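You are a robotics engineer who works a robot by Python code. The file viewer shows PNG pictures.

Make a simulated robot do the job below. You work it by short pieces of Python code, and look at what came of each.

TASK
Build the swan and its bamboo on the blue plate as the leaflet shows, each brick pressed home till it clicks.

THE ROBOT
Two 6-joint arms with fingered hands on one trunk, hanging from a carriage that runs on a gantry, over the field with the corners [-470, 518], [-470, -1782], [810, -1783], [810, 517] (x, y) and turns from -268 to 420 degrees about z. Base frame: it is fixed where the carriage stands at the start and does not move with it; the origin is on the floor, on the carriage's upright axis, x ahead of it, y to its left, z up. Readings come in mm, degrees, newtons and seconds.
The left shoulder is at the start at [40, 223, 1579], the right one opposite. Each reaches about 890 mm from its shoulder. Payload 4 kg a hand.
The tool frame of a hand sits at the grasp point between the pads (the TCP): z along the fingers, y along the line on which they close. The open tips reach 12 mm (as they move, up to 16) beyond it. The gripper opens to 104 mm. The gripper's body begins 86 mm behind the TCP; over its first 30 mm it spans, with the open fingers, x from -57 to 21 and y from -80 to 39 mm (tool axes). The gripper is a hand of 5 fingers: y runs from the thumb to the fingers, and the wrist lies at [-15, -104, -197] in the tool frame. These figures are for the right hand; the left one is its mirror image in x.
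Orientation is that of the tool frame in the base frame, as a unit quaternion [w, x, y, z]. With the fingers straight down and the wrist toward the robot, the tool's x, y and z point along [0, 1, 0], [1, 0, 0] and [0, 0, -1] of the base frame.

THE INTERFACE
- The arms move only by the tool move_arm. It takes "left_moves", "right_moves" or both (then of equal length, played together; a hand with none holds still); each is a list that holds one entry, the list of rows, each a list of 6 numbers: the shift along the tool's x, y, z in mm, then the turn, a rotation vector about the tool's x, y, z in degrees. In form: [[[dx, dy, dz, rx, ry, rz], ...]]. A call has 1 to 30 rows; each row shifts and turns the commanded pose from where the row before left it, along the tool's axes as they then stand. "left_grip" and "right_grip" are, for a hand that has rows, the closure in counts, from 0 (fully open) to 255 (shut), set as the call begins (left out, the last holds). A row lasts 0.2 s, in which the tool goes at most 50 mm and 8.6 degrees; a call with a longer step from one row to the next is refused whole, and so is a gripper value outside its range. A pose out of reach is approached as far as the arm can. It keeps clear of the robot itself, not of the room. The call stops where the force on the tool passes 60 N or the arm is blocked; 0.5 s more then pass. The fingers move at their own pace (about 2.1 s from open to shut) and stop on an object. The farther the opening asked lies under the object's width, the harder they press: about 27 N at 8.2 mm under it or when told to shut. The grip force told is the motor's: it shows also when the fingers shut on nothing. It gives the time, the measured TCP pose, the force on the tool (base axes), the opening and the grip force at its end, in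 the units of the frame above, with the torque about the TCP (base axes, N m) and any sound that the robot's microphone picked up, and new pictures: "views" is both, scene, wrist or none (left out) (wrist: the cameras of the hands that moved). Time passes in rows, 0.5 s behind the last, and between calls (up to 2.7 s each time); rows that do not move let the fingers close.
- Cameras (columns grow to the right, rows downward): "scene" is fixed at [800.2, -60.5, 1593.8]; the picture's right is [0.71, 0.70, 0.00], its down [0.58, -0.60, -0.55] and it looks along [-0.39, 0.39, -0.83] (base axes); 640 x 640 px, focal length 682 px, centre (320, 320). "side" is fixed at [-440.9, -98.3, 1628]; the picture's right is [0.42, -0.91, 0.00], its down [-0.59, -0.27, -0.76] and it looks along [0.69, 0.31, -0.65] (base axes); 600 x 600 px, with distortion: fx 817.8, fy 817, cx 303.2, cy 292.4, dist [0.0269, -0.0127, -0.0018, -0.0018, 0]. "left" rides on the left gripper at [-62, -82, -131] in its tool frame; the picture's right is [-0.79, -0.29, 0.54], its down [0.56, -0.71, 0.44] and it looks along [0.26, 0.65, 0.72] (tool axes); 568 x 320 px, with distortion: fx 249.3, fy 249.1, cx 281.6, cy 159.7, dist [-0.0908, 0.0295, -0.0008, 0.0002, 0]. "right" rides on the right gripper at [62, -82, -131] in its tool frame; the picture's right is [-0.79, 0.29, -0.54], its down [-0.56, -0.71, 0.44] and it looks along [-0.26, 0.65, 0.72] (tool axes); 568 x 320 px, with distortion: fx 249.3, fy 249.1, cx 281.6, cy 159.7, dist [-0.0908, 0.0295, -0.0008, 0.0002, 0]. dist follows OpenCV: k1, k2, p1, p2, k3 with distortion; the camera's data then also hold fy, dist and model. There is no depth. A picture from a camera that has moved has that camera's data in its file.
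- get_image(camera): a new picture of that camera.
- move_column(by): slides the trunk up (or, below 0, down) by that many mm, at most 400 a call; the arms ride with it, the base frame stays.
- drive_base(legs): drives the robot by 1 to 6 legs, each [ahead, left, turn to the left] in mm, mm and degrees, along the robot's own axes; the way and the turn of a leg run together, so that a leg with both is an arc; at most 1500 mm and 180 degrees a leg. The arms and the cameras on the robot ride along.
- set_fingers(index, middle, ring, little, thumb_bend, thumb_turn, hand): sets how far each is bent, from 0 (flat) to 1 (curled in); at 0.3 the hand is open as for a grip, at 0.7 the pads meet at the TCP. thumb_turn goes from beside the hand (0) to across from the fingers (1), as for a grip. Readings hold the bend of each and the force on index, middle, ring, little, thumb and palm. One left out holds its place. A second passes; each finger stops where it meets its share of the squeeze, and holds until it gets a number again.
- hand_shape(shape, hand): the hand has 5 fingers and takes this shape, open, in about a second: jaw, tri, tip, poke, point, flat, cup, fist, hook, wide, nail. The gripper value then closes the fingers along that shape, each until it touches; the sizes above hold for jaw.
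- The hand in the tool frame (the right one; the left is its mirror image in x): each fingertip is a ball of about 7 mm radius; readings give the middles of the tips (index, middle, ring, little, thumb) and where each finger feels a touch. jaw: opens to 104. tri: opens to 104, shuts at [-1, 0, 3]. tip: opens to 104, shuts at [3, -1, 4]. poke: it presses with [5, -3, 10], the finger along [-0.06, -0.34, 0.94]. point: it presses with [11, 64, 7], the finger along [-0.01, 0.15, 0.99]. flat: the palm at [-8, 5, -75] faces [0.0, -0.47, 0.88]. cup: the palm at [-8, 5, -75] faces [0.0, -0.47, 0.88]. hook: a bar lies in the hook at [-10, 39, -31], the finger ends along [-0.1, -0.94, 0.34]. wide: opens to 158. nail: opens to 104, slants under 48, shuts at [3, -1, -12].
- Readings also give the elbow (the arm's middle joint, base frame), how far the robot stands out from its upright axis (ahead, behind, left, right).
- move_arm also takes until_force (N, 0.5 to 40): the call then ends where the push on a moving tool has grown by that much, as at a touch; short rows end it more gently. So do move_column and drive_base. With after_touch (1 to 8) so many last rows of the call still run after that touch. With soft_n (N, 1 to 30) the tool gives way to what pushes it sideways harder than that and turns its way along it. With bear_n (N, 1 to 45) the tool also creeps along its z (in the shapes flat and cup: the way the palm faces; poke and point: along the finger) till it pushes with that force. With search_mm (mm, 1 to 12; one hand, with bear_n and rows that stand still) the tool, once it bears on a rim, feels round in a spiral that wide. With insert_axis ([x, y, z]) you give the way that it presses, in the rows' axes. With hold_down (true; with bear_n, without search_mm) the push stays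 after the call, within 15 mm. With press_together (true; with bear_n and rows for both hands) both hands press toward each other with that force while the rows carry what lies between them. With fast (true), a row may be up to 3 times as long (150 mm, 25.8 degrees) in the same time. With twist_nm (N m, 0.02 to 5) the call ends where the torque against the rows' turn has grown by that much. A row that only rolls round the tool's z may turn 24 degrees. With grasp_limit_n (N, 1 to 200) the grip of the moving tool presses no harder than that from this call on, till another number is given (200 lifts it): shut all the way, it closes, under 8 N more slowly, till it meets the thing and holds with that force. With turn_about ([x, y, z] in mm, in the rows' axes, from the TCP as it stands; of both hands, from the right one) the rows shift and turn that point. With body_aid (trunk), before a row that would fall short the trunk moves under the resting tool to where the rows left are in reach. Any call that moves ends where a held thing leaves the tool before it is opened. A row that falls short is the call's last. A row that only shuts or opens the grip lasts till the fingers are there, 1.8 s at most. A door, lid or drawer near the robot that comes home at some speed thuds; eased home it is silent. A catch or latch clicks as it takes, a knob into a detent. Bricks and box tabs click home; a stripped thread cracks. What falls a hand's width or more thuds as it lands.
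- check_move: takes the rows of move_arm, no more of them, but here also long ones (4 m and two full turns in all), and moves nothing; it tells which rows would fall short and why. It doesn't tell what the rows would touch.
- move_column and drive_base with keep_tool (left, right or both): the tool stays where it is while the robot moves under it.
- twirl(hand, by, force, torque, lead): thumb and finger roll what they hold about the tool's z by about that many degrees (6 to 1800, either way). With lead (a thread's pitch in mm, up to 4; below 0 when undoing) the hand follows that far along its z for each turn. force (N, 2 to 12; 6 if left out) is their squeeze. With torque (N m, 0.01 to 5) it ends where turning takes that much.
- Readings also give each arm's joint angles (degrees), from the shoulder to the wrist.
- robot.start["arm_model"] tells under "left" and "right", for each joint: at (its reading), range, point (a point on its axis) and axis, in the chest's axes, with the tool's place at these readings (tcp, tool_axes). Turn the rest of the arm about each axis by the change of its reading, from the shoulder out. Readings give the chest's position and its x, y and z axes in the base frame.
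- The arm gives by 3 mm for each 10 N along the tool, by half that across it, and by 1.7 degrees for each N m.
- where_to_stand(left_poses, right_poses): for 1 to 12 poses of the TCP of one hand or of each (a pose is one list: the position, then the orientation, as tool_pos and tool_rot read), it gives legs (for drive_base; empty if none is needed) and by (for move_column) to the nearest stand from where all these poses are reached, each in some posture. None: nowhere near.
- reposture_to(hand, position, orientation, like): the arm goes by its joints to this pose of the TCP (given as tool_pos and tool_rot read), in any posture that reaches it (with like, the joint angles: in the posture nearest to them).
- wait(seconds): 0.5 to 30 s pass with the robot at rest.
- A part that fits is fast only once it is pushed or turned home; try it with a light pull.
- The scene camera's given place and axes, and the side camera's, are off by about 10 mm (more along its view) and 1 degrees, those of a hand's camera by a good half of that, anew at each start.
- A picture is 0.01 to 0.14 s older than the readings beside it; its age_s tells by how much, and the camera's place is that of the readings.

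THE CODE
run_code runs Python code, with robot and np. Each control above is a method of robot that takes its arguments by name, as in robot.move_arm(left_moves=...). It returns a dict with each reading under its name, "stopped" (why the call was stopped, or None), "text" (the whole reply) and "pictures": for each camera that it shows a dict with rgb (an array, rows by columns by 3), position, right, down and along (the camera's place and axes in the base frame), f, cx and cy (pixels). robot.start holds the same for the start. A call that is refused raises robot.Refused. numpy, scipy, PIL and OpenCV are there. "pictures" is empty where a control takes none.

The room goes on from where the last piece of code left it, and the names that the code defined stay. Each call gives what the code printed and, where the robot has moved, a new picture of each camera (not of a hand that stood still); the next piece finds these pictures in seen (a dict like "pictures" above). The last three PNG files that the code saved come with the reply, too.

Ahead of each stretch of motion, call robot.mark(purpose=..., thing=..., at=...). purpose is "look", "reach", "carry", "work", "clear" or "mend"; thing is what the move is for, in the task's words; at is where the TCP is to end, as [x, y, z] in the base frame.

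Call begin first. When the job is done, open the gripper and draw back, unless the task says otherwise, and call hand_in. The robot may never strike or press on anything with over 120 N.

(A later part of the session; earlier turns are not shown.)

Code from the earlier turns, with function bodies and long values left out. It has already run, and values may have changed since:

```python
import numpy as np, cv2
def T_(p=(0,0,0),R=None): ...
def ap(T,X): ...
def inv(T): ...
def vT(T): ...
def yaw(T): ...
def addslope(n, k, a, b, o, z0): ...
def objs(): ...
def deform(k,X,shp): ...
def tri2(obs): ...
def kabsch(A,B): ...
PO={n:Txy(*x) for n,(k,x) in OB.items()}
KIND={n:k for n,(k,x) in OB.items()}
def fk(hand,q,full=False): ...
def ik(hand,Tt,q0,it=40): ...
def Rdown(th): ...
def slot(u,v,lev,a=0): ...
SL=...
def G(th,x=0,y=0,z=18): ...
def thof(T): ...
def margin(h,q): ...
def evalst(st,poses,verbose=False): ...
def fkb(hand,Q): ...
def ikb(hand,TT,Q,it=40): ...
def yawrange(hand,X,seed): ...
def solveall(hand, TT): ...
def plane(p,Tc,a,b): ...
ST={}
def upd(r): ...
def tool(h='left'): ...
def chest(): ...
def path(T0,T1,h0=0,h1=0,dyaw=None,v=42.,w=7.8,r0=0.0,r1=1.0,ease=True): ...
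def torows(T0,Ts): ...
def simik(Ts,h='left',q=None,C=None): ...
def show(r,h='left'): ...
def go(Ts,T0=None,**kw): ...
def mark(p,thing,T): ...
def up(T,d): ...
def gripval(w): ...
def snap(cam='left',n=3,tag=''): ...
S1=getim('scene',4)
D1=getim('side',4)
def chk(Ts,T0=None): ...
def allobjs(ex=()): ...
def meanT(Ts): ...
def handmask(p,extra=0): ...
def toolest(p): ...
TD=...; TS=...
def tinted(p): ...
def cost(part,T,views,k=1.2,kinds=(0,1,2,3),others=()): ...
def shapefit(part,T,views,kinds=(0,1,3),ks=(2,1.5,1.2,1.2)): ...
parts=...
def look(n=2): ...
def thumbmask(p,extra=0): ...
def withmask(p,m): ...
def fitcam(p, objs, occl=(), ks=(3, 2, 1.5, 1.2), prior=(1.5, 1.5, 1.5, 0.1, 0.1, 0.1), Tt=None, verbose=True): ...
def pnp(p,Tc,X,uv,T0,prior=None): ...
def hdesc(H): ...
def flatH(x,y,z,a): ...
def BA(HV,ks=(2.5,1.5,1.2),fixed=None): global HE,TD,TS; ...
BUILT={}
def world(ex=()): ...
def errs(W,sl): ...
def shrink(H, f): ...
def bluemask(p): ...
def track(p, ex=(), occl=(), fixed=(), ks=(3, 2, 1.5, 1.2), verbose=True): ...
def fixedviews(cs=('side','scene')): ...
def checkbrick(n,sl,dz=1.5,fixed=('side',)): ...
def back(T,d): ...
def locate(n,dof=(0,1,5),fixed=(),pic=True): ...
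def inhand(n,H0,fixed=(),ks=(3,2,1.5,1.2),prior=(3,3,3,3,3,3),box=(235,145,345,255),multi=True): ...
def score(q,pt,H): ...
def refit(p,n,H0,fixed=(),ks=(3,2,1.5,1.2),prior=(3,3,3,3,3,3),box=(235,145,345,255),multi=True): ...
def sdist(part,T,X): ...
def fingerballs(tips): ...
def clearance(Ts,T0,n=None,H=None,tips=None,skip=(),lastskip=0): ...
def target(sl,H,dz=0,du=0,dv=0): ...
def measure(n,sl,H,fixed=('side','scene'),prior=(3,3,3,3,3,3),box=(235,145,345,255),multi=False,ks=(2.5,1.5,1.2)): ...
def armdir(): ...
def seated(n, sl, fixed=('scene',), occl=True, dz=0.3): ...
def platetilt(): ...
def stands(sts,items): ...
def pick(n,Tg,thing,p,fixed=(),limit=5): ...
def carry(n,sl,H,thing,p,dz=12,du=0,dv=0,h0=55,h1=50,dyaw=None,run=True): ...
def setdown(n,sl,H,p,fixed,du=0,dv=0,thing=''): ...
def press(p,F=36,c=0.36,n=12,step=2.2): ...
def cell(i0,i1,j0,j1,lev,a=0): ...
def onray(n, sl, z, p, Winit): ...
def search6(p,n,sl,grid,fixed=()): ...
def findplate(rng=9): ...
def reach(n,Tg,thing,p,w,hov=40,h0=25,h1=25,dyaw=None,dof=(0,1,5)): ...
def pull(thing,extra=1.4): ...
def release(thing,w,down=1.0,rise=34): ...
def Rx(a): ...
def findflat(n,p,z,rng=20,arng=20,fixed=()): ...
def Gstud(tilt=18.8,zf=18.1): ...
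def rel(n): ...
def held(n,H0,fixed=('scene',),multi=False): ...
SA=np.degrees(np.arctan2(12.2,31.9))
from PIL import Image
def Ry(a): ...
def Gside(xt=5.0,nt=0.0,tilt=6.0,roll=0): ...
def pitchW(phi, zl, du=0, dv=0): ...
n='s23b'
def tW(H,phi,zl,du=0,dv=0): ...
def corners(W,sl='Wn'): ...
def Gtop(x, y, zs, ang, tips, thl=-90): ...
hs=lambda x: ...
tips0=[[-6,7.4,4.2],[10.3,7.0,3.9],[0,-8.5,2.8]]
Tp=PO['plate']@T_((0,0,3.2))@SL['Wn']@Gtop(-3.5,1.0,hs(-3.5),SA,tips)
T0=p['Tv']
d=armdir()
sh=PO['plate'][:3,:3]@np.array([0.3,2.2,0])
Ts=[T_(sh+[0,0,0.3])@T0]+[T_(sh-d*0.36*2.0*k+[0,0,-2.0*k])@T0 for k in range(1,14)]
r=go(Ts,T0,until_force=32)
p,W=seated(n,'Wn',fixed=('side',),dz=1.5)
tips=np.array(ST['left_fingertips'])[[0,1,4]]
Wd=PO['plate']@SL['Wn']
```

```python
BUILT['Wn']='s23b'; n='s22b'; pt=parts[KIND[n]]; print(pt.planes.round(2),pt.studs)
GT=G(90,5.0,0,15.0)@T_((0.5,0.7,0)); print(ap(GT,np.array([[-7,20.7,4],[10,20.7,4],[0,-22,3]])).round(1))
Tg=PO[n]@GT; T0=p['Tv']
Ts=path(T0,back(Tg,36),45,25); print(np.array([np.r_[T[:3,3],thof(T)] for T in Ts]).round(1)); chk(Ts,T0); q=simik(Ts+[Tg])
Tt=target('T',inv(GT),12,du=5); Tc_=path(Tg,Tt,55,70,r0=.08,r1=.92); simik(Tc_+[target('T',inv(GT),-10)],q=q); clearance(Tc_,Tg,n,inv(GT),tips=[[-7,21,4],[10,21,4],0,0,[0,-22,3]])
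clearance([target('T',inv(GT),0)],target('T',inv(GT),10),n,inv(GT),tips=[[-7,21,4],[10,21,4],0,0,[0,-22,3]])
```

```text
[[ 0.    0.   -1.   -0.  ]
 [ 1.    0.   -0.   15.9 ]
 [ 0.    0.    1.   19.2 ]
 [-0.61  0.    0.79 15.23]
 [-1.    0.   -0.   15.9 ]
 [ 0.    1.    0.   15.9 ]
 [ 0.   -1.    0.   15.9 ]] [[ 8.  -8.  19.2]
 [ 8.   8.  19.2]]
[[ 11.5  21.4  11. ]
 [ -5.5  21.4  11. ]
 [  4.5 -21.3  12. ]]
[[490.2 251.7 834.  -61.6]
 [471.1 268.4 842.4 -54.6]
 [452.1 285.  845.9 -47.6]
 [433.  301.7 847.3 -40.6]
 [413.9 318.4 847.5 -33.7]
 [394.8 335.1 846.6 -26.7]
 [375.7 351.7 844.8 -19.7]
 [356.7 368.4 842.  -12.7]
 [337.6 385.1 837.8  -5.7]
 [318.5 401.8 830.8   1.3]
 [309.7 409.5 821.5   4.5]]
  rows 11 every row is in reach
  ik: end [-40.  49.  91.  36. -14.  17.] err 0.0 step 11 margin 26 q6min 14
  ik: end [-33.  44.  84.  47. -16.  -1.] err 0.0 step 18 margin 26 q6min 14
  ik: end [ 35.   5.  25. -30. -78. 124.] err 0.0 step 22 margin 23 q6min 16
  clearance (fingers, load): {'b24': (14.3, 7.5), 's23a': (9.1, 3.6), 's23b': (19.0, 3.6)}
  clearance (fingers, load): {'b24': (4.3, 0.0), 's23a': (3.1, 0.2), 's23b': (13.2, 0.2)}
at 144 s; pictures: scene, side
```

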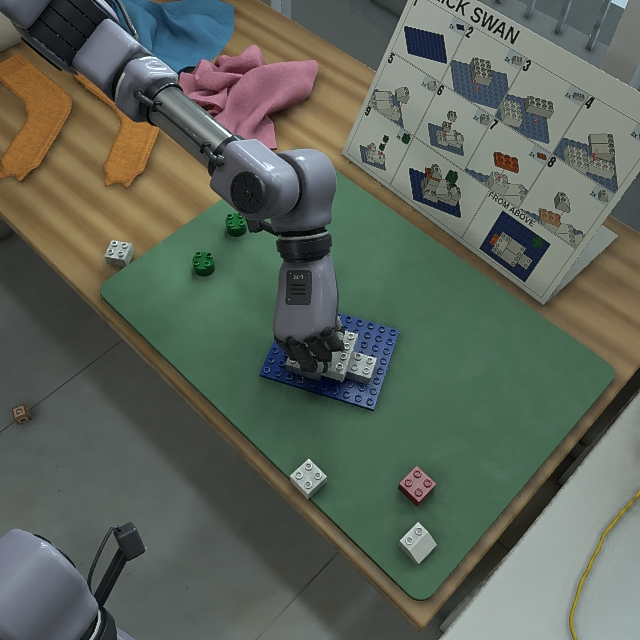

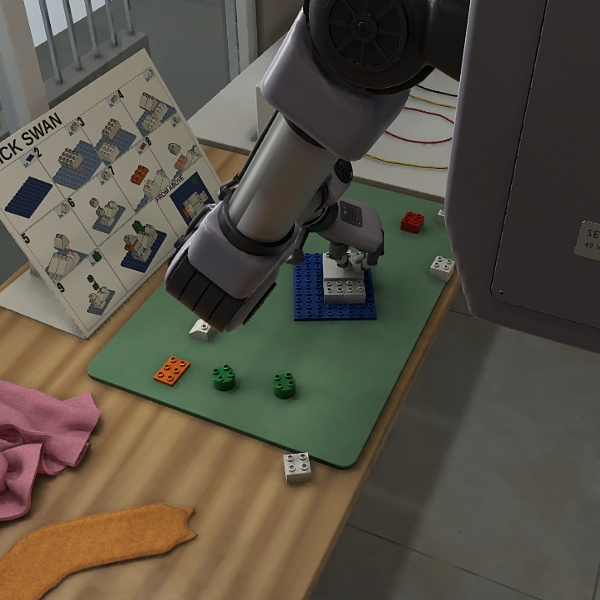

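```python
import cv2
ims=[robot.get_image(camera='scene')['pictures']['scene']['rgb'].astype(np.float32) for _ in range(6)]
A=np.mean(ims,0)
src=np.float32([[409,-1],[655,107],[544,303],[342,153]]); dst=np.float32([[60,130],[1660,130],[1660,1230],[60,1230]])
# corners of the picture grid, roughly
src=np.float32([[413,-2],[668,140],[541,300],[346,153]])
Hm=cv2.getPerspectiveTransform(src,dst); R=cv2.warpPerspective(A,Hm,(1720,1290),flags=cv2.INTER_CUBIC)
Image.fromarray(np.clip((R-20)*1.7,0,255).astype(np.uint8)).save('b.png')
```

```text
at 144 s; pictures: b.png
```

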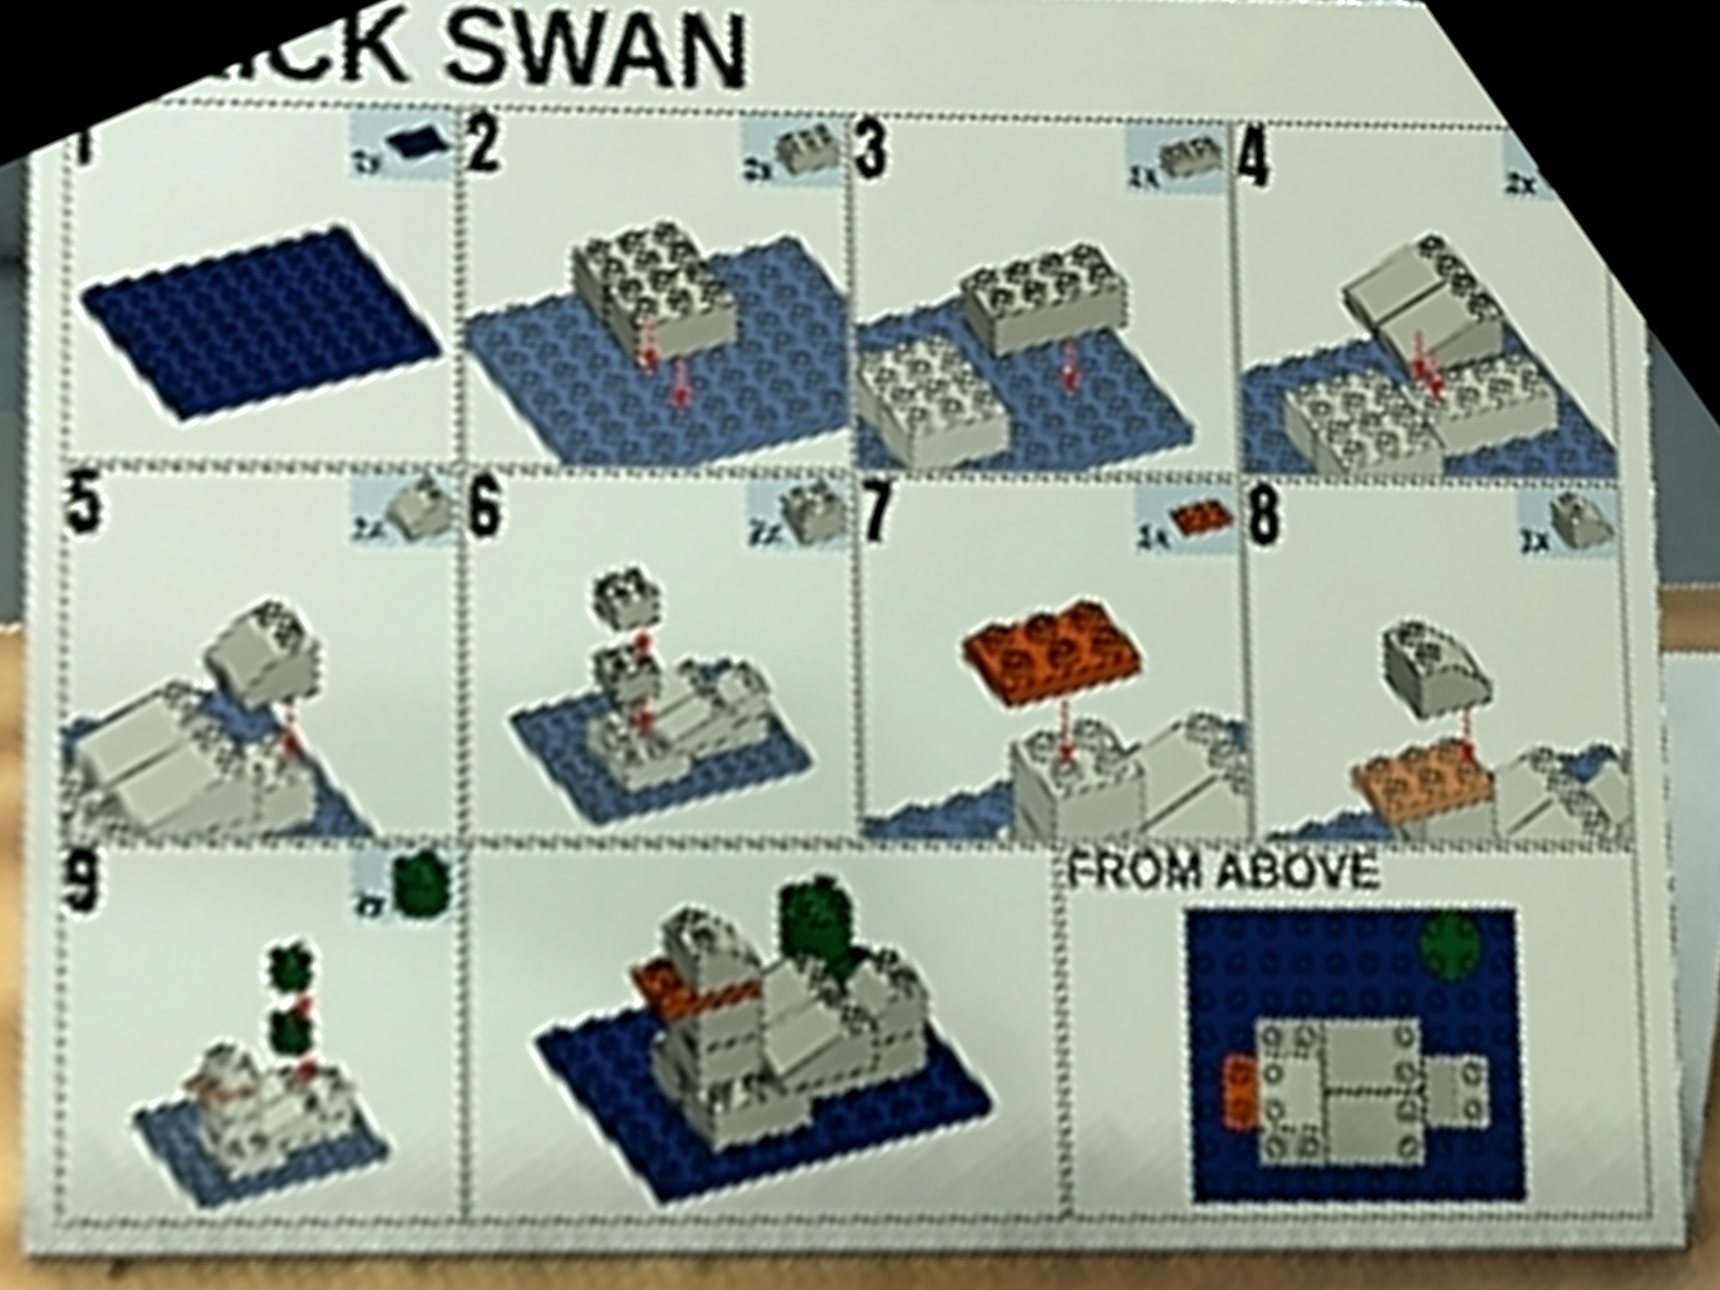

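```python
T0=p['Tv']; Ts=[up(T0,7)]+path(up(T0,7),back(Tg,34),35,25); clearance(Ts[1:],Ts[0],tips=[[-8,31,4],[10,31,4],0,0,[0,-31,3]])
if chk(Ts,T0):
    mark('reach','tail (small white slope brick)',Tg); go(Ts,T0,left_grip=gripval(47)); print(ST['left_fingertips'])
    p,W=locate(n,dof=(0,1,5),fixed=[(S1,TS),(D1,TD)]); print(W[:3,3],yaw(W),PO[n][:3,3],yaw(PO[n]))
```

```text
clearance (fingers, load): {'s23a': (12.5, 1000.0), 's23b': (10.7, 1000.0)}
  rows 12 every row is in reach
  ik: end [-39.  49.  90.  37. -14.  16.] err 0.0 step 11 margin 26 q6min 14
t 146.4 stop:None pos [308.5 414.7 815. ] th 4.46 z-axis [  0.25  -0.23 -57.3 ] F [-0.9, -0.7, 0.9] M [-0.01, 0.02, -0.04] w 45.6 gf 0.1 ff [0.0, 0.0, 0.0, 0.0, 0.0, 0.0]
   extra {"left joints allow a turn about the tool's z of": [0.0, 0.0]}
[[-8.3, 30.0, 4.5], [10.2, 31.0, 4.0], [25.3, -7.1, -56.3], [41.7, -10.6, -62.0], [0.3, -30.7, 3.3]]
  cam d [0.31 0.01 0.56 0.11 0.   0.2 ] sd [0.07 0.08 0.17 0.07 0.04 0.02] rms 0.25 n 1203
  d [ 0.11  0.03 -0.23] sd [0.1  0.07 0.31] rms 0.25 [(113, 117), (134, 136), (127, 135)]
  in tool: pos [-0.39 -0.67 45.02] tilt(x,y) [ 0.29 -0.24] yaw 0.21
[308.71 413.97 770.45] -85.73982337885478 [308.6  413.94 770.45] -85.50558583773683
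at 146 s; pictures: scene, left, side, a.png
```

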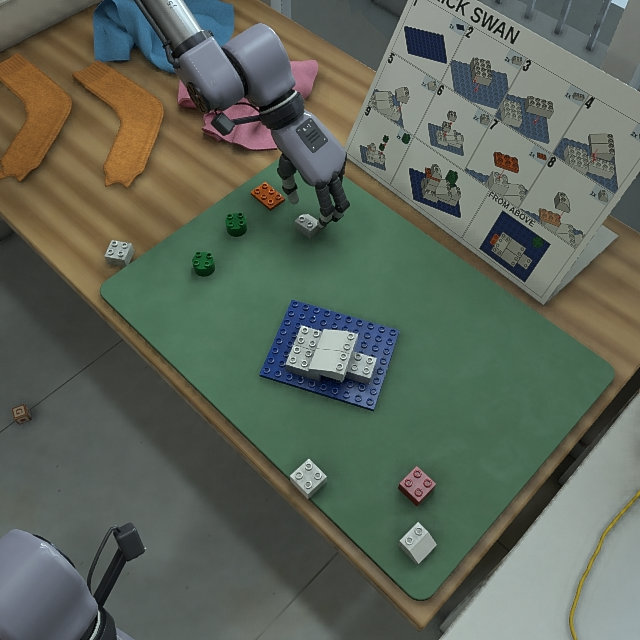

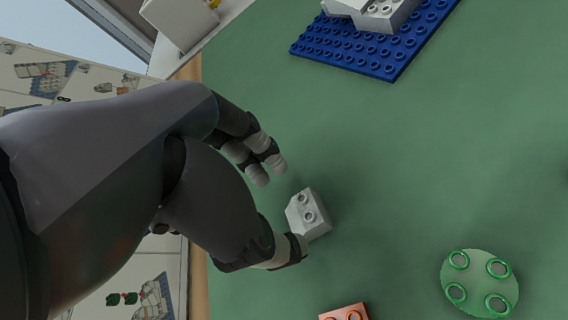

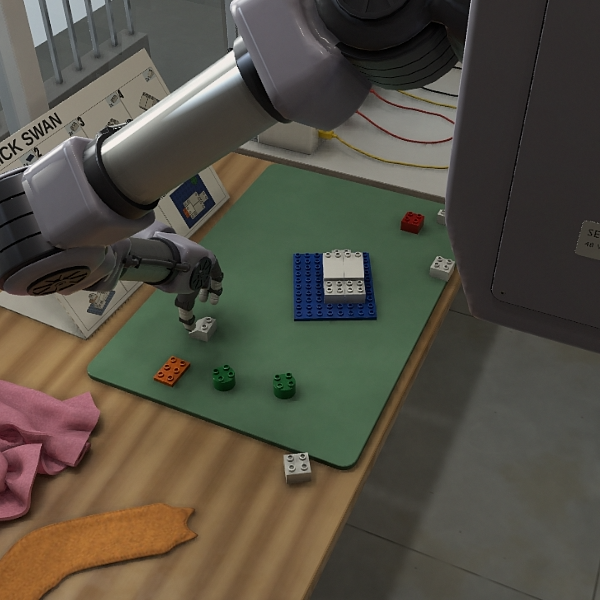

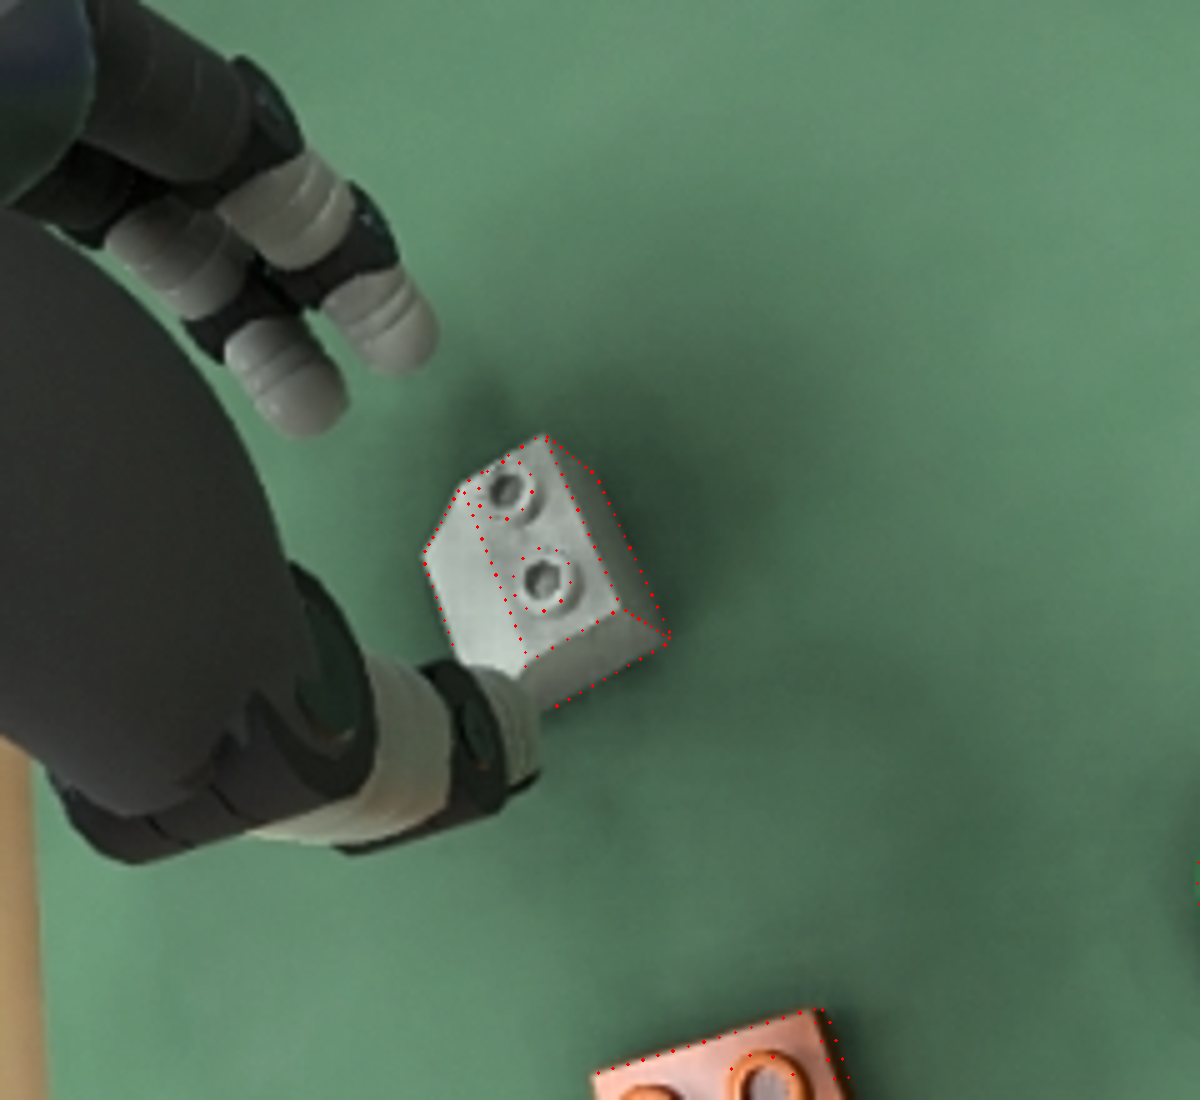

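```python
PO[n]=W; GT=G(90,4.6,0,15.5)@T_((0.5,0.7,0)); Tg=PO[n]@GT
p,H=pick(n,Tg,'tail (small white slope brick)',p)
print(ap(inv(H),np.array(ST['left_fingertips'])[[0,1,4]]).round(1))
```

```text
t 147.5 stop:None pos [309.8 408.8 788.1] th 4.30 z-axis [ -0.01   0.16 -57.3 ] F [-0.8, 0.9, 0.2] M [-0.01, -0.02, 0.02] w 45.6 gf 0.1 ff [0.0, 0.1, 0.1, 0.0, 0.0, 0.0]
   extra {"left joints allow a turn about the tool's z of": [0.0, 0.0]}
t 148.8 stop:None pos [309.8 408.8 788.3] th 4.30 z-axis [ -0.01   0.16 -57.3 ] F [-0.6, -0.3, 0.7] M [-0.03, 0.04, -0.02] w 27.1 gf 4.8 ff [1.3, 2.1, 0.1, 0.0, 4.0, 0.0]
   extra {'left_mean force': [-0.02, -0.06, 0.08], 'left_touch': [[-8.5, 15.3, 4.4], [9.8, 14.9, 4.0], None, None, [-0.3, -15.8, 2.9]], 'right_mean force': [0.08, 0.05, 0.09], "left joints allow a turn about the tool's z of": [0.0, 0.0]}
[[-7.4, 20.4, 4.0], [10.4, 21.3, 3.9], [25.3, -7.1, -56.3], [41.7, -10.6, -62.0], [0.3, -21.4, 2.7]]
  cam d [0.62 0.13 0.61 0.12 0.04 0.09] sd [0.08 0.06 0.29 0.12 0.06 0.03] rms 0.28 n 797
  before grip pos [ 5.64 -0.93 18.26] tilt(x,y) [-0.29  0.06] yaw 0.18
  scores [0.58, 0.58, 0.58, 0.58]
  d [ 0.09  0.12 -0.2   0.07  0.1   0.06] sd [0.76 0.5  0.93 0.57 0.75 0.51] rms 0.21 [(84, 91)]
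  pos [ 6.11 -0.64 18.76] tilt(x,y) [ 0.06 -0.62] yaw -1.12
[[ 13.9  20.6  15. ]
 [ -3.9  21.9  15.1]
 [  5.4 -21.   15.8]]
at 149 s; pictures: scene, left, side, a.png
```

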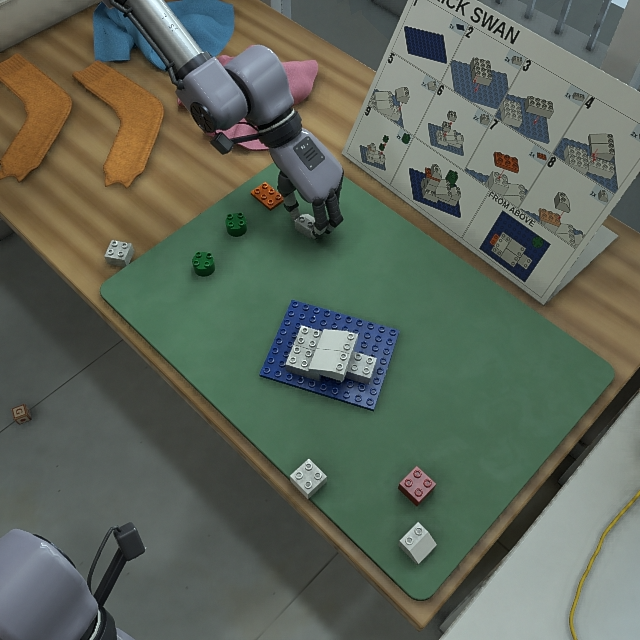

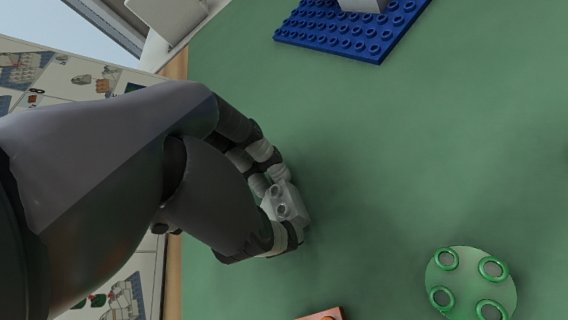

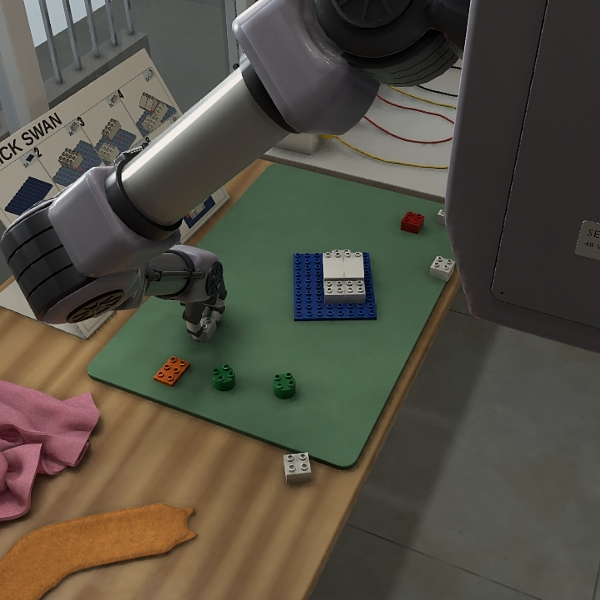

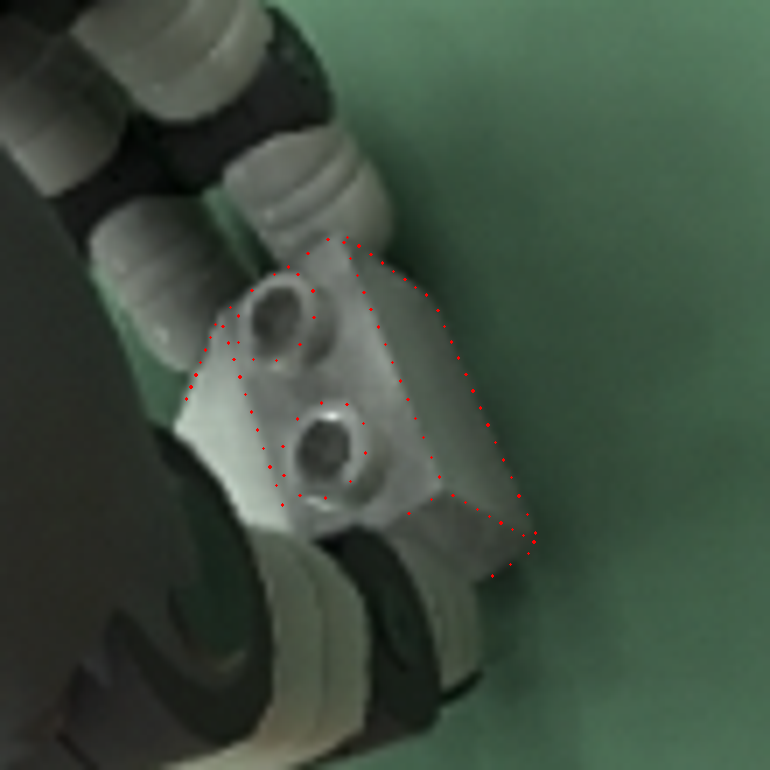

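```python
T0=tool(); d=armdir()
go([T_(-d*0.5+[0,0.3,-2.5])@T0,T_(-d*1.0+[0,0.6,-5])@T0],T0)
p=look(); p['Tv']=fitcam(p,world((n,)),occl=[(pt,PO[n])],prior=(.7,.7,.7,.1,.1,.1))
p,H=refit(p,n,inv(p['Tv'])@PO[n],()); print(ap(inv(H),np.array(ST['left_fingertips'])[[0,1,4]]).round(1),(p['Tv']@H)[:3,3])
```

```text
t 149.5 stop:None pos [309.6 407.5 785.7] th 4.30 z-axis [  0.07   0.25 -57.3 ] F [-1.0, -0.2, 7.8] M [0.01, 0.03, -0.04] w 28.5 gf 5.1 ff [1.8, 4.0, 0.0, 0.1, 6.4, 0.0]
   extra {'left_touch': [[-8.7, 14.4, 4.4], [9.9, 15.2, 3.9], None, None, [-0.3, -17.2, 3.4]], "left joints allow a turn about the tool's z of": [0.0, 0.0]}
  cam d [0.08 0.75 0.31 0.06 0.02 0.12] sd [0.07 0.06 0.23 0.09 0.05 0.03] rms 0.26 n 759
  scores [0.59, 0.58, 0.58, 0.58]
  d [ 0.12  0.11 -0.22  0.02 -0.02  0.02] sd [0.78 0.52 0.92 0.6  0.74 0.49] rms 0.21 [(87, 91)]
  pos [ 6.01 -0.52 16.63] tilt(x,y) [-0.26 -0.12] yaw -1.81
[[ 14.1  20.5  12.6]
 [ -3.1  19.9  12.6]
 [  5.1 -21.1  13.9]] [309.33 414.28 769.95]
at 150 s; pictures: scene, side, a.png
```

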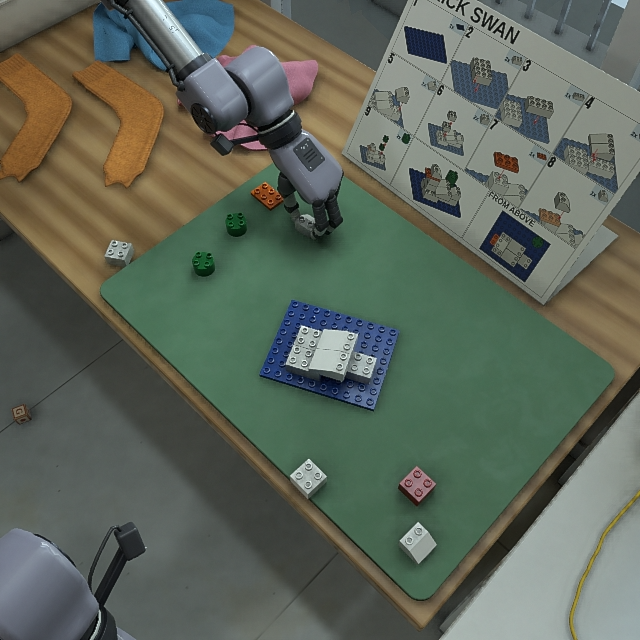

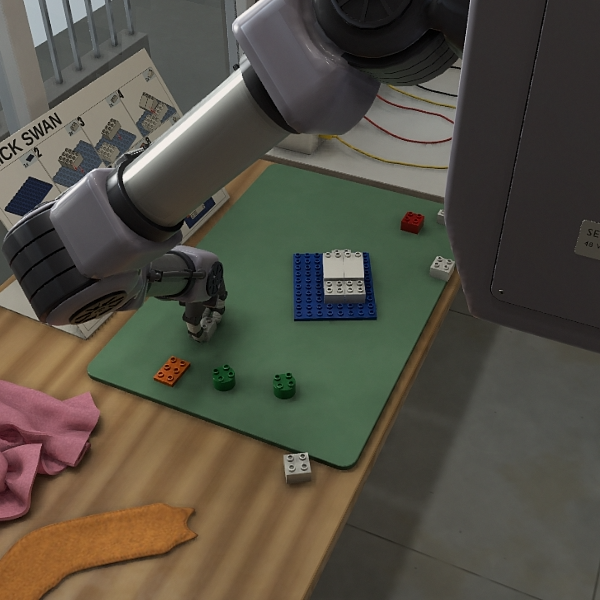

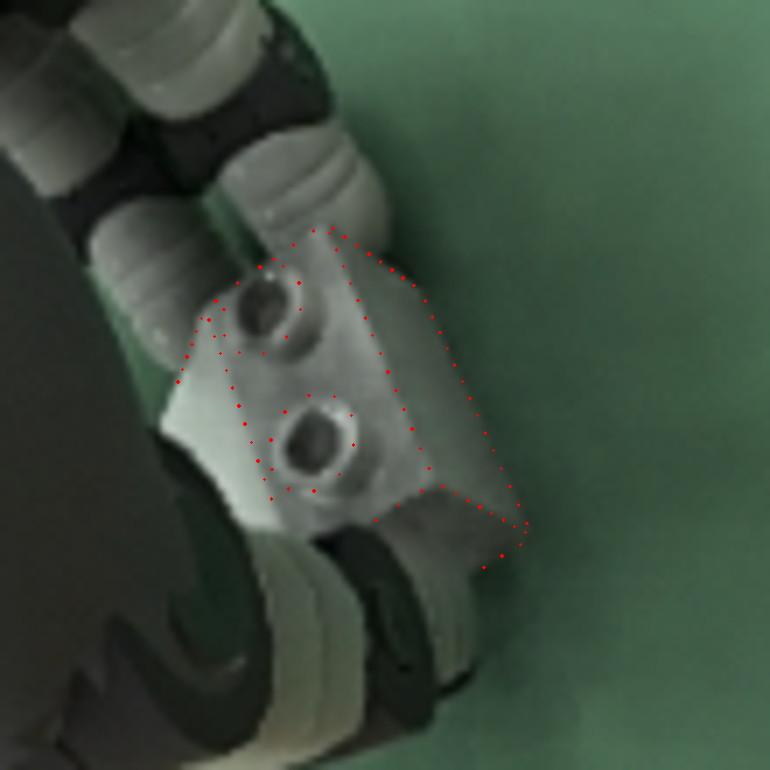

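```python
def cmd(T):
    F=np.array(ST['left_wrist_force']); fz=F[2] if F[2]>2 else 0
    return T_(-armdir()*0.22*fz+[0,0,-0.46*fz])@T
def carry2(n,sl,H,thing,T0,dz=12,du=0,dv=0,h0=55,h1=50,dyaw=None,run=True,lim=200,lift=0,minc=5):
    Tt=target(sl,H,dz,du,dv); T1=up(T0,lift)
    Ts=[T1]+path(T1,Tt,h0,h1,dyaw=dyaw,r0=0.08,r1=0.92); clearance(Ts[1:],T1,n,H)
    if chk(Ts,T0) and run:
        mark('carry',thing,target(sl,H)); go(Ts,T0,grasp_limit_n=lim); print(ST['left_fingertips']); return True
carry2(n,'T',H,'tail (small white slope brick)',cmd(p['Tv']),dz=14,du=7,h0=55,h1=90,lift=4,run=False)
```

```text
clearance (fingers, load): {'b24': (16.5, 9.5), 's23a': (14.3, 6.3), 's23b': (22.2, 6.3)}
  rows 18 every row is in reach
  ik: end [ 33.   6.  34. -30. -83. 118.] err 0.0 step 21 margin 24 q6min 16
at 150 s; pictures: scene, side
```

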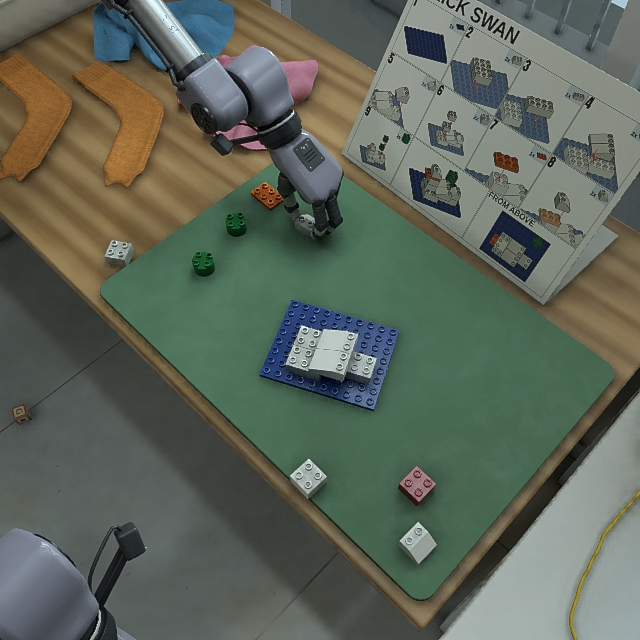

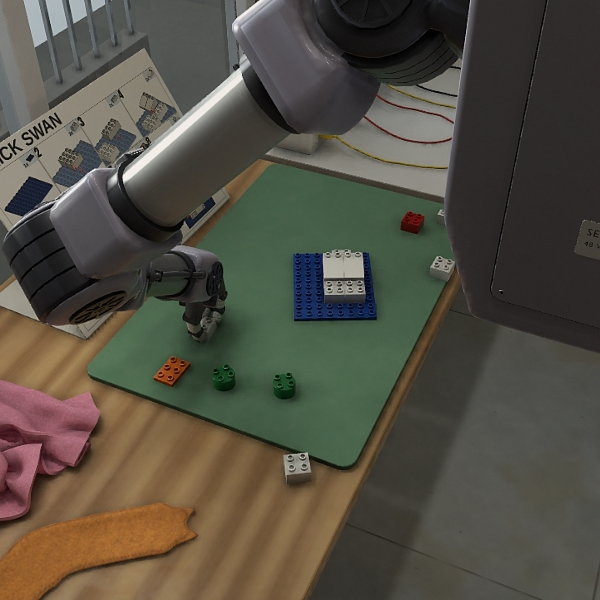

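```python
th='tail (small white slope brick)'
if carry2(n,'T',H,th,cmd(p['Tv']),dz=16,du=7,h0=55,h1=90,lift=4):
    p,Hn,W=measure(n,'T',H,fixed=('side','scene'))
```

```text
clearance (fingers, load): {'b24': (18.3, 11.5), 's23a': (15.1, 6.9), 's23b': (22.8, 6.9)}
  rows 18 every row is in reach
  ik: end [ 32.   6.  35. -30. -83. 118.] err 0.0 step 21 margin 24 q6min 16
t 153.6 stop:None pos [549.3 289.3 829.8] th 113.54 z-axis [ -0.7   -0.03 -57.3 ] F [0.0, 0.4, -0.2] M [-0.02, 0.03, 0.04] w 23.3 gf 27.1 ff [12.2, 12.8, 0.0, 0.0, 24.9, 0.0]
   extra {'left_touch': [[-7.1, 16.4, 3.4], [10.4, 15.9, 4.2], None, None, [1.2, -15.9, 3.0]], "left joints allow a turn about the tool's z of": [180.0, -10.0]}
[[-7.5, 20.0, 4.2], [9.8, 19.3, 4.1], [26.8, -4.4, -65.2], [42.2, -6.9, -69.4], [1.5, -19.5, 2.6]]
  track tool [0.72 0.38 0.16 0.01 0.02 0.01] plate [ 0.07  0.03 -0.04] rms 0.22 n 1418 [487.71 275.31] 25.55
  d [ 0.28  0.42 -0.05 -0.12 -1.74 -0.31] sd [0.21 0.21 0.24 0.6  0.48 0.36] rms 0.40 [(90, 93), (81, 101), (50, 138)]
  u 7.63 v 1.65 z 16.34 yaw -0.59 tilt(u,v) -1.33 0.85 | pos [ 5.58 -0.25 16.68] tilt(x,y) [-1.8  -0.93] yaw -1.51
at 154 s; pictures: scene, left, side, a.png
```

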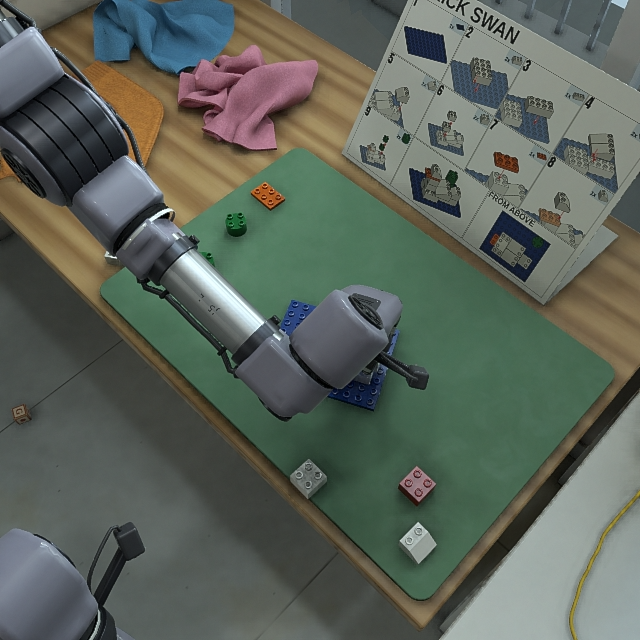

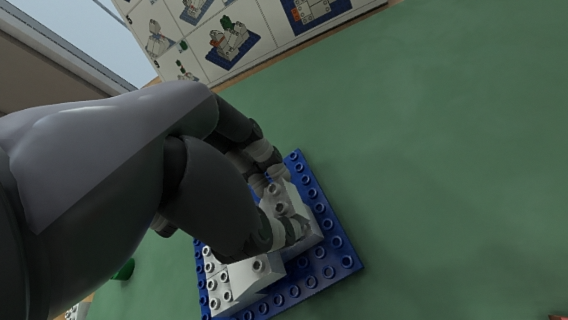

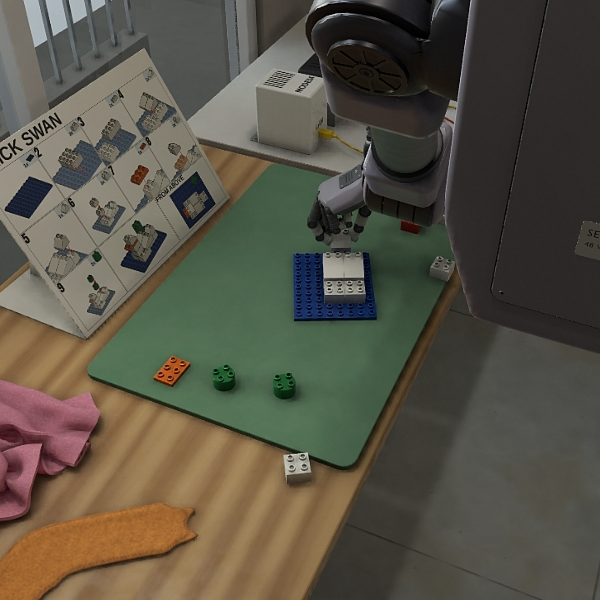

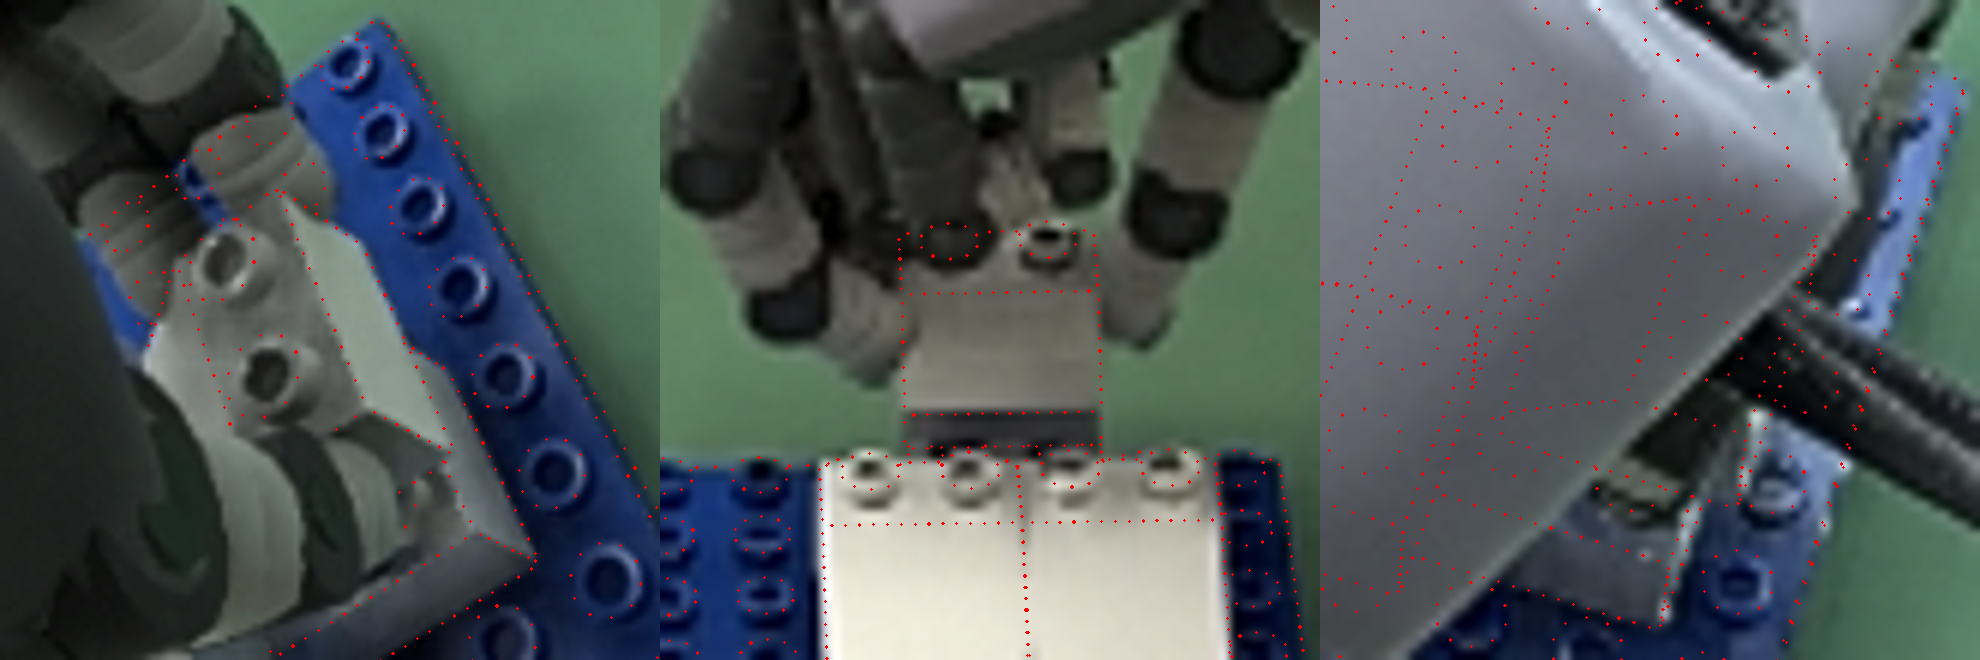

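```python
p,Hn,W=measure(n,'T',Hn,fixed=('side',)); H=shrink(meanT([H,Hn,Hn]),0.7)
p,Hn,W,ok=setdown(n,'T',H,p,('side',),du=1.5,thing=th); print(ok)
```

```text
track tool [0.72 0.38 0.14 0.01 0.02 0.01] plate [-0. -0.  0.] rms 0.22 n 1418 [487.71 275.31] 25.55
  d [ 0.04 -0.04  0.06 -0.07 -0.02  0.06] sd [0.22 0.22 0.24 0.62 0.48 0.39] rms 0.37 [(90, 93), (84, 101)]
  u 7.65 v 1.60 z 16.38 yaw -0.52 tilt(u,v) -1.32 0.92 | pos [ 5.57 -0.31 16.62] tilt(x,y) [-1.79 -1.  ] yaw -1.58
t 154.8 stop:None pos [544.8 285.  819.1] th 113.90 z-axis [ -1.17  -0.01 -57.29] F [-0.2, 0.9, -1.3] M [-0.01, 0.01, 0.0] w 23.3 gf 27.1 ff [12.0, 12.9, 0.0, 0.0, 24.9, 0.1]
   extra {'left_touch': [[-6.6, 15.8, 2.8], [10.1, 15.6, 4.1], None, None, [1.5, -15.3, 2.2]], "left joints allow a turn about the tool's z of": [180.0, -10.0]}
  track tool [ 0.3  -0.27  0.25  0.02  0.    0.02] plate [-0.05  0.01 -0.05] rms 0.22 n 1423 [487.66 275.31] 25.50
  d [ 0.39 -0.23  0.3  -0.48 -0.96  0.11] sd [0.28 0.27 0.34 0.7  0.51 0.42] rms 0.39 [(87, 93), (54, 67)]
  u 1.21 v -1.26 z 7.10 yaw 0.09 tilt(u,v) -0.52 0.99 | pos [ 5.55 -0.69 16.32] tilt(x,y) [-1.59 -1.32] yaw -1.77
t 156.7 stop:stopped in row 7 (left hand): the force on the tool changed by as much as was asked; the commanded pose now lies on the row's line, as far along as the tool got pos [542.6 284.3 815.9] th 114.01 z-axis [ -0.74   0.19 -57.29] F [0.2, -0.1, 0.3] M [-0.02, -0.01, 0.04] w 23.3 gf 27.0 ff [12.1, 12.7, 0.1, 0.0, 25.1, 0.0]
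   extra {'left_touch': [[-6.6, 15.8, 2.8], [9.8, 16.6, 3.6], None, None, [1.9, -16.0, 2.8]], "left joints allow a turn about the tool's z of": [180.0, -10.0], 'stopped in row 7 (left hand)': "the force on the tool changed by as much as was asked; the commanded pose now lies on the row's line, as far along as the tool got"}
  track tool [ 0.99  1.    0.36  0.02  0.01 -0.01] plate [-0.01  0.29  0.14] rms 0.22 n 1413 [487.65 275.61] 25.65
  d [ 0.89 -0.5   0.96 -0.33 -0.97  0.48] sd [0.34 0.33 0.41 0.69 0.56 0.44] rms 0.42 [(85, 90), (52, 64)]
  u 0.21 v -0.93 z 4.57 yaw 0.48 tilt(u,v) -0.89 0.76 | pos [ 5.2  -1.23 15.5 ] tilt(x,y) [-1.5  -1.23] yaw -2.19
False
at 157 s; pictures: scene, left, side, a.png
```

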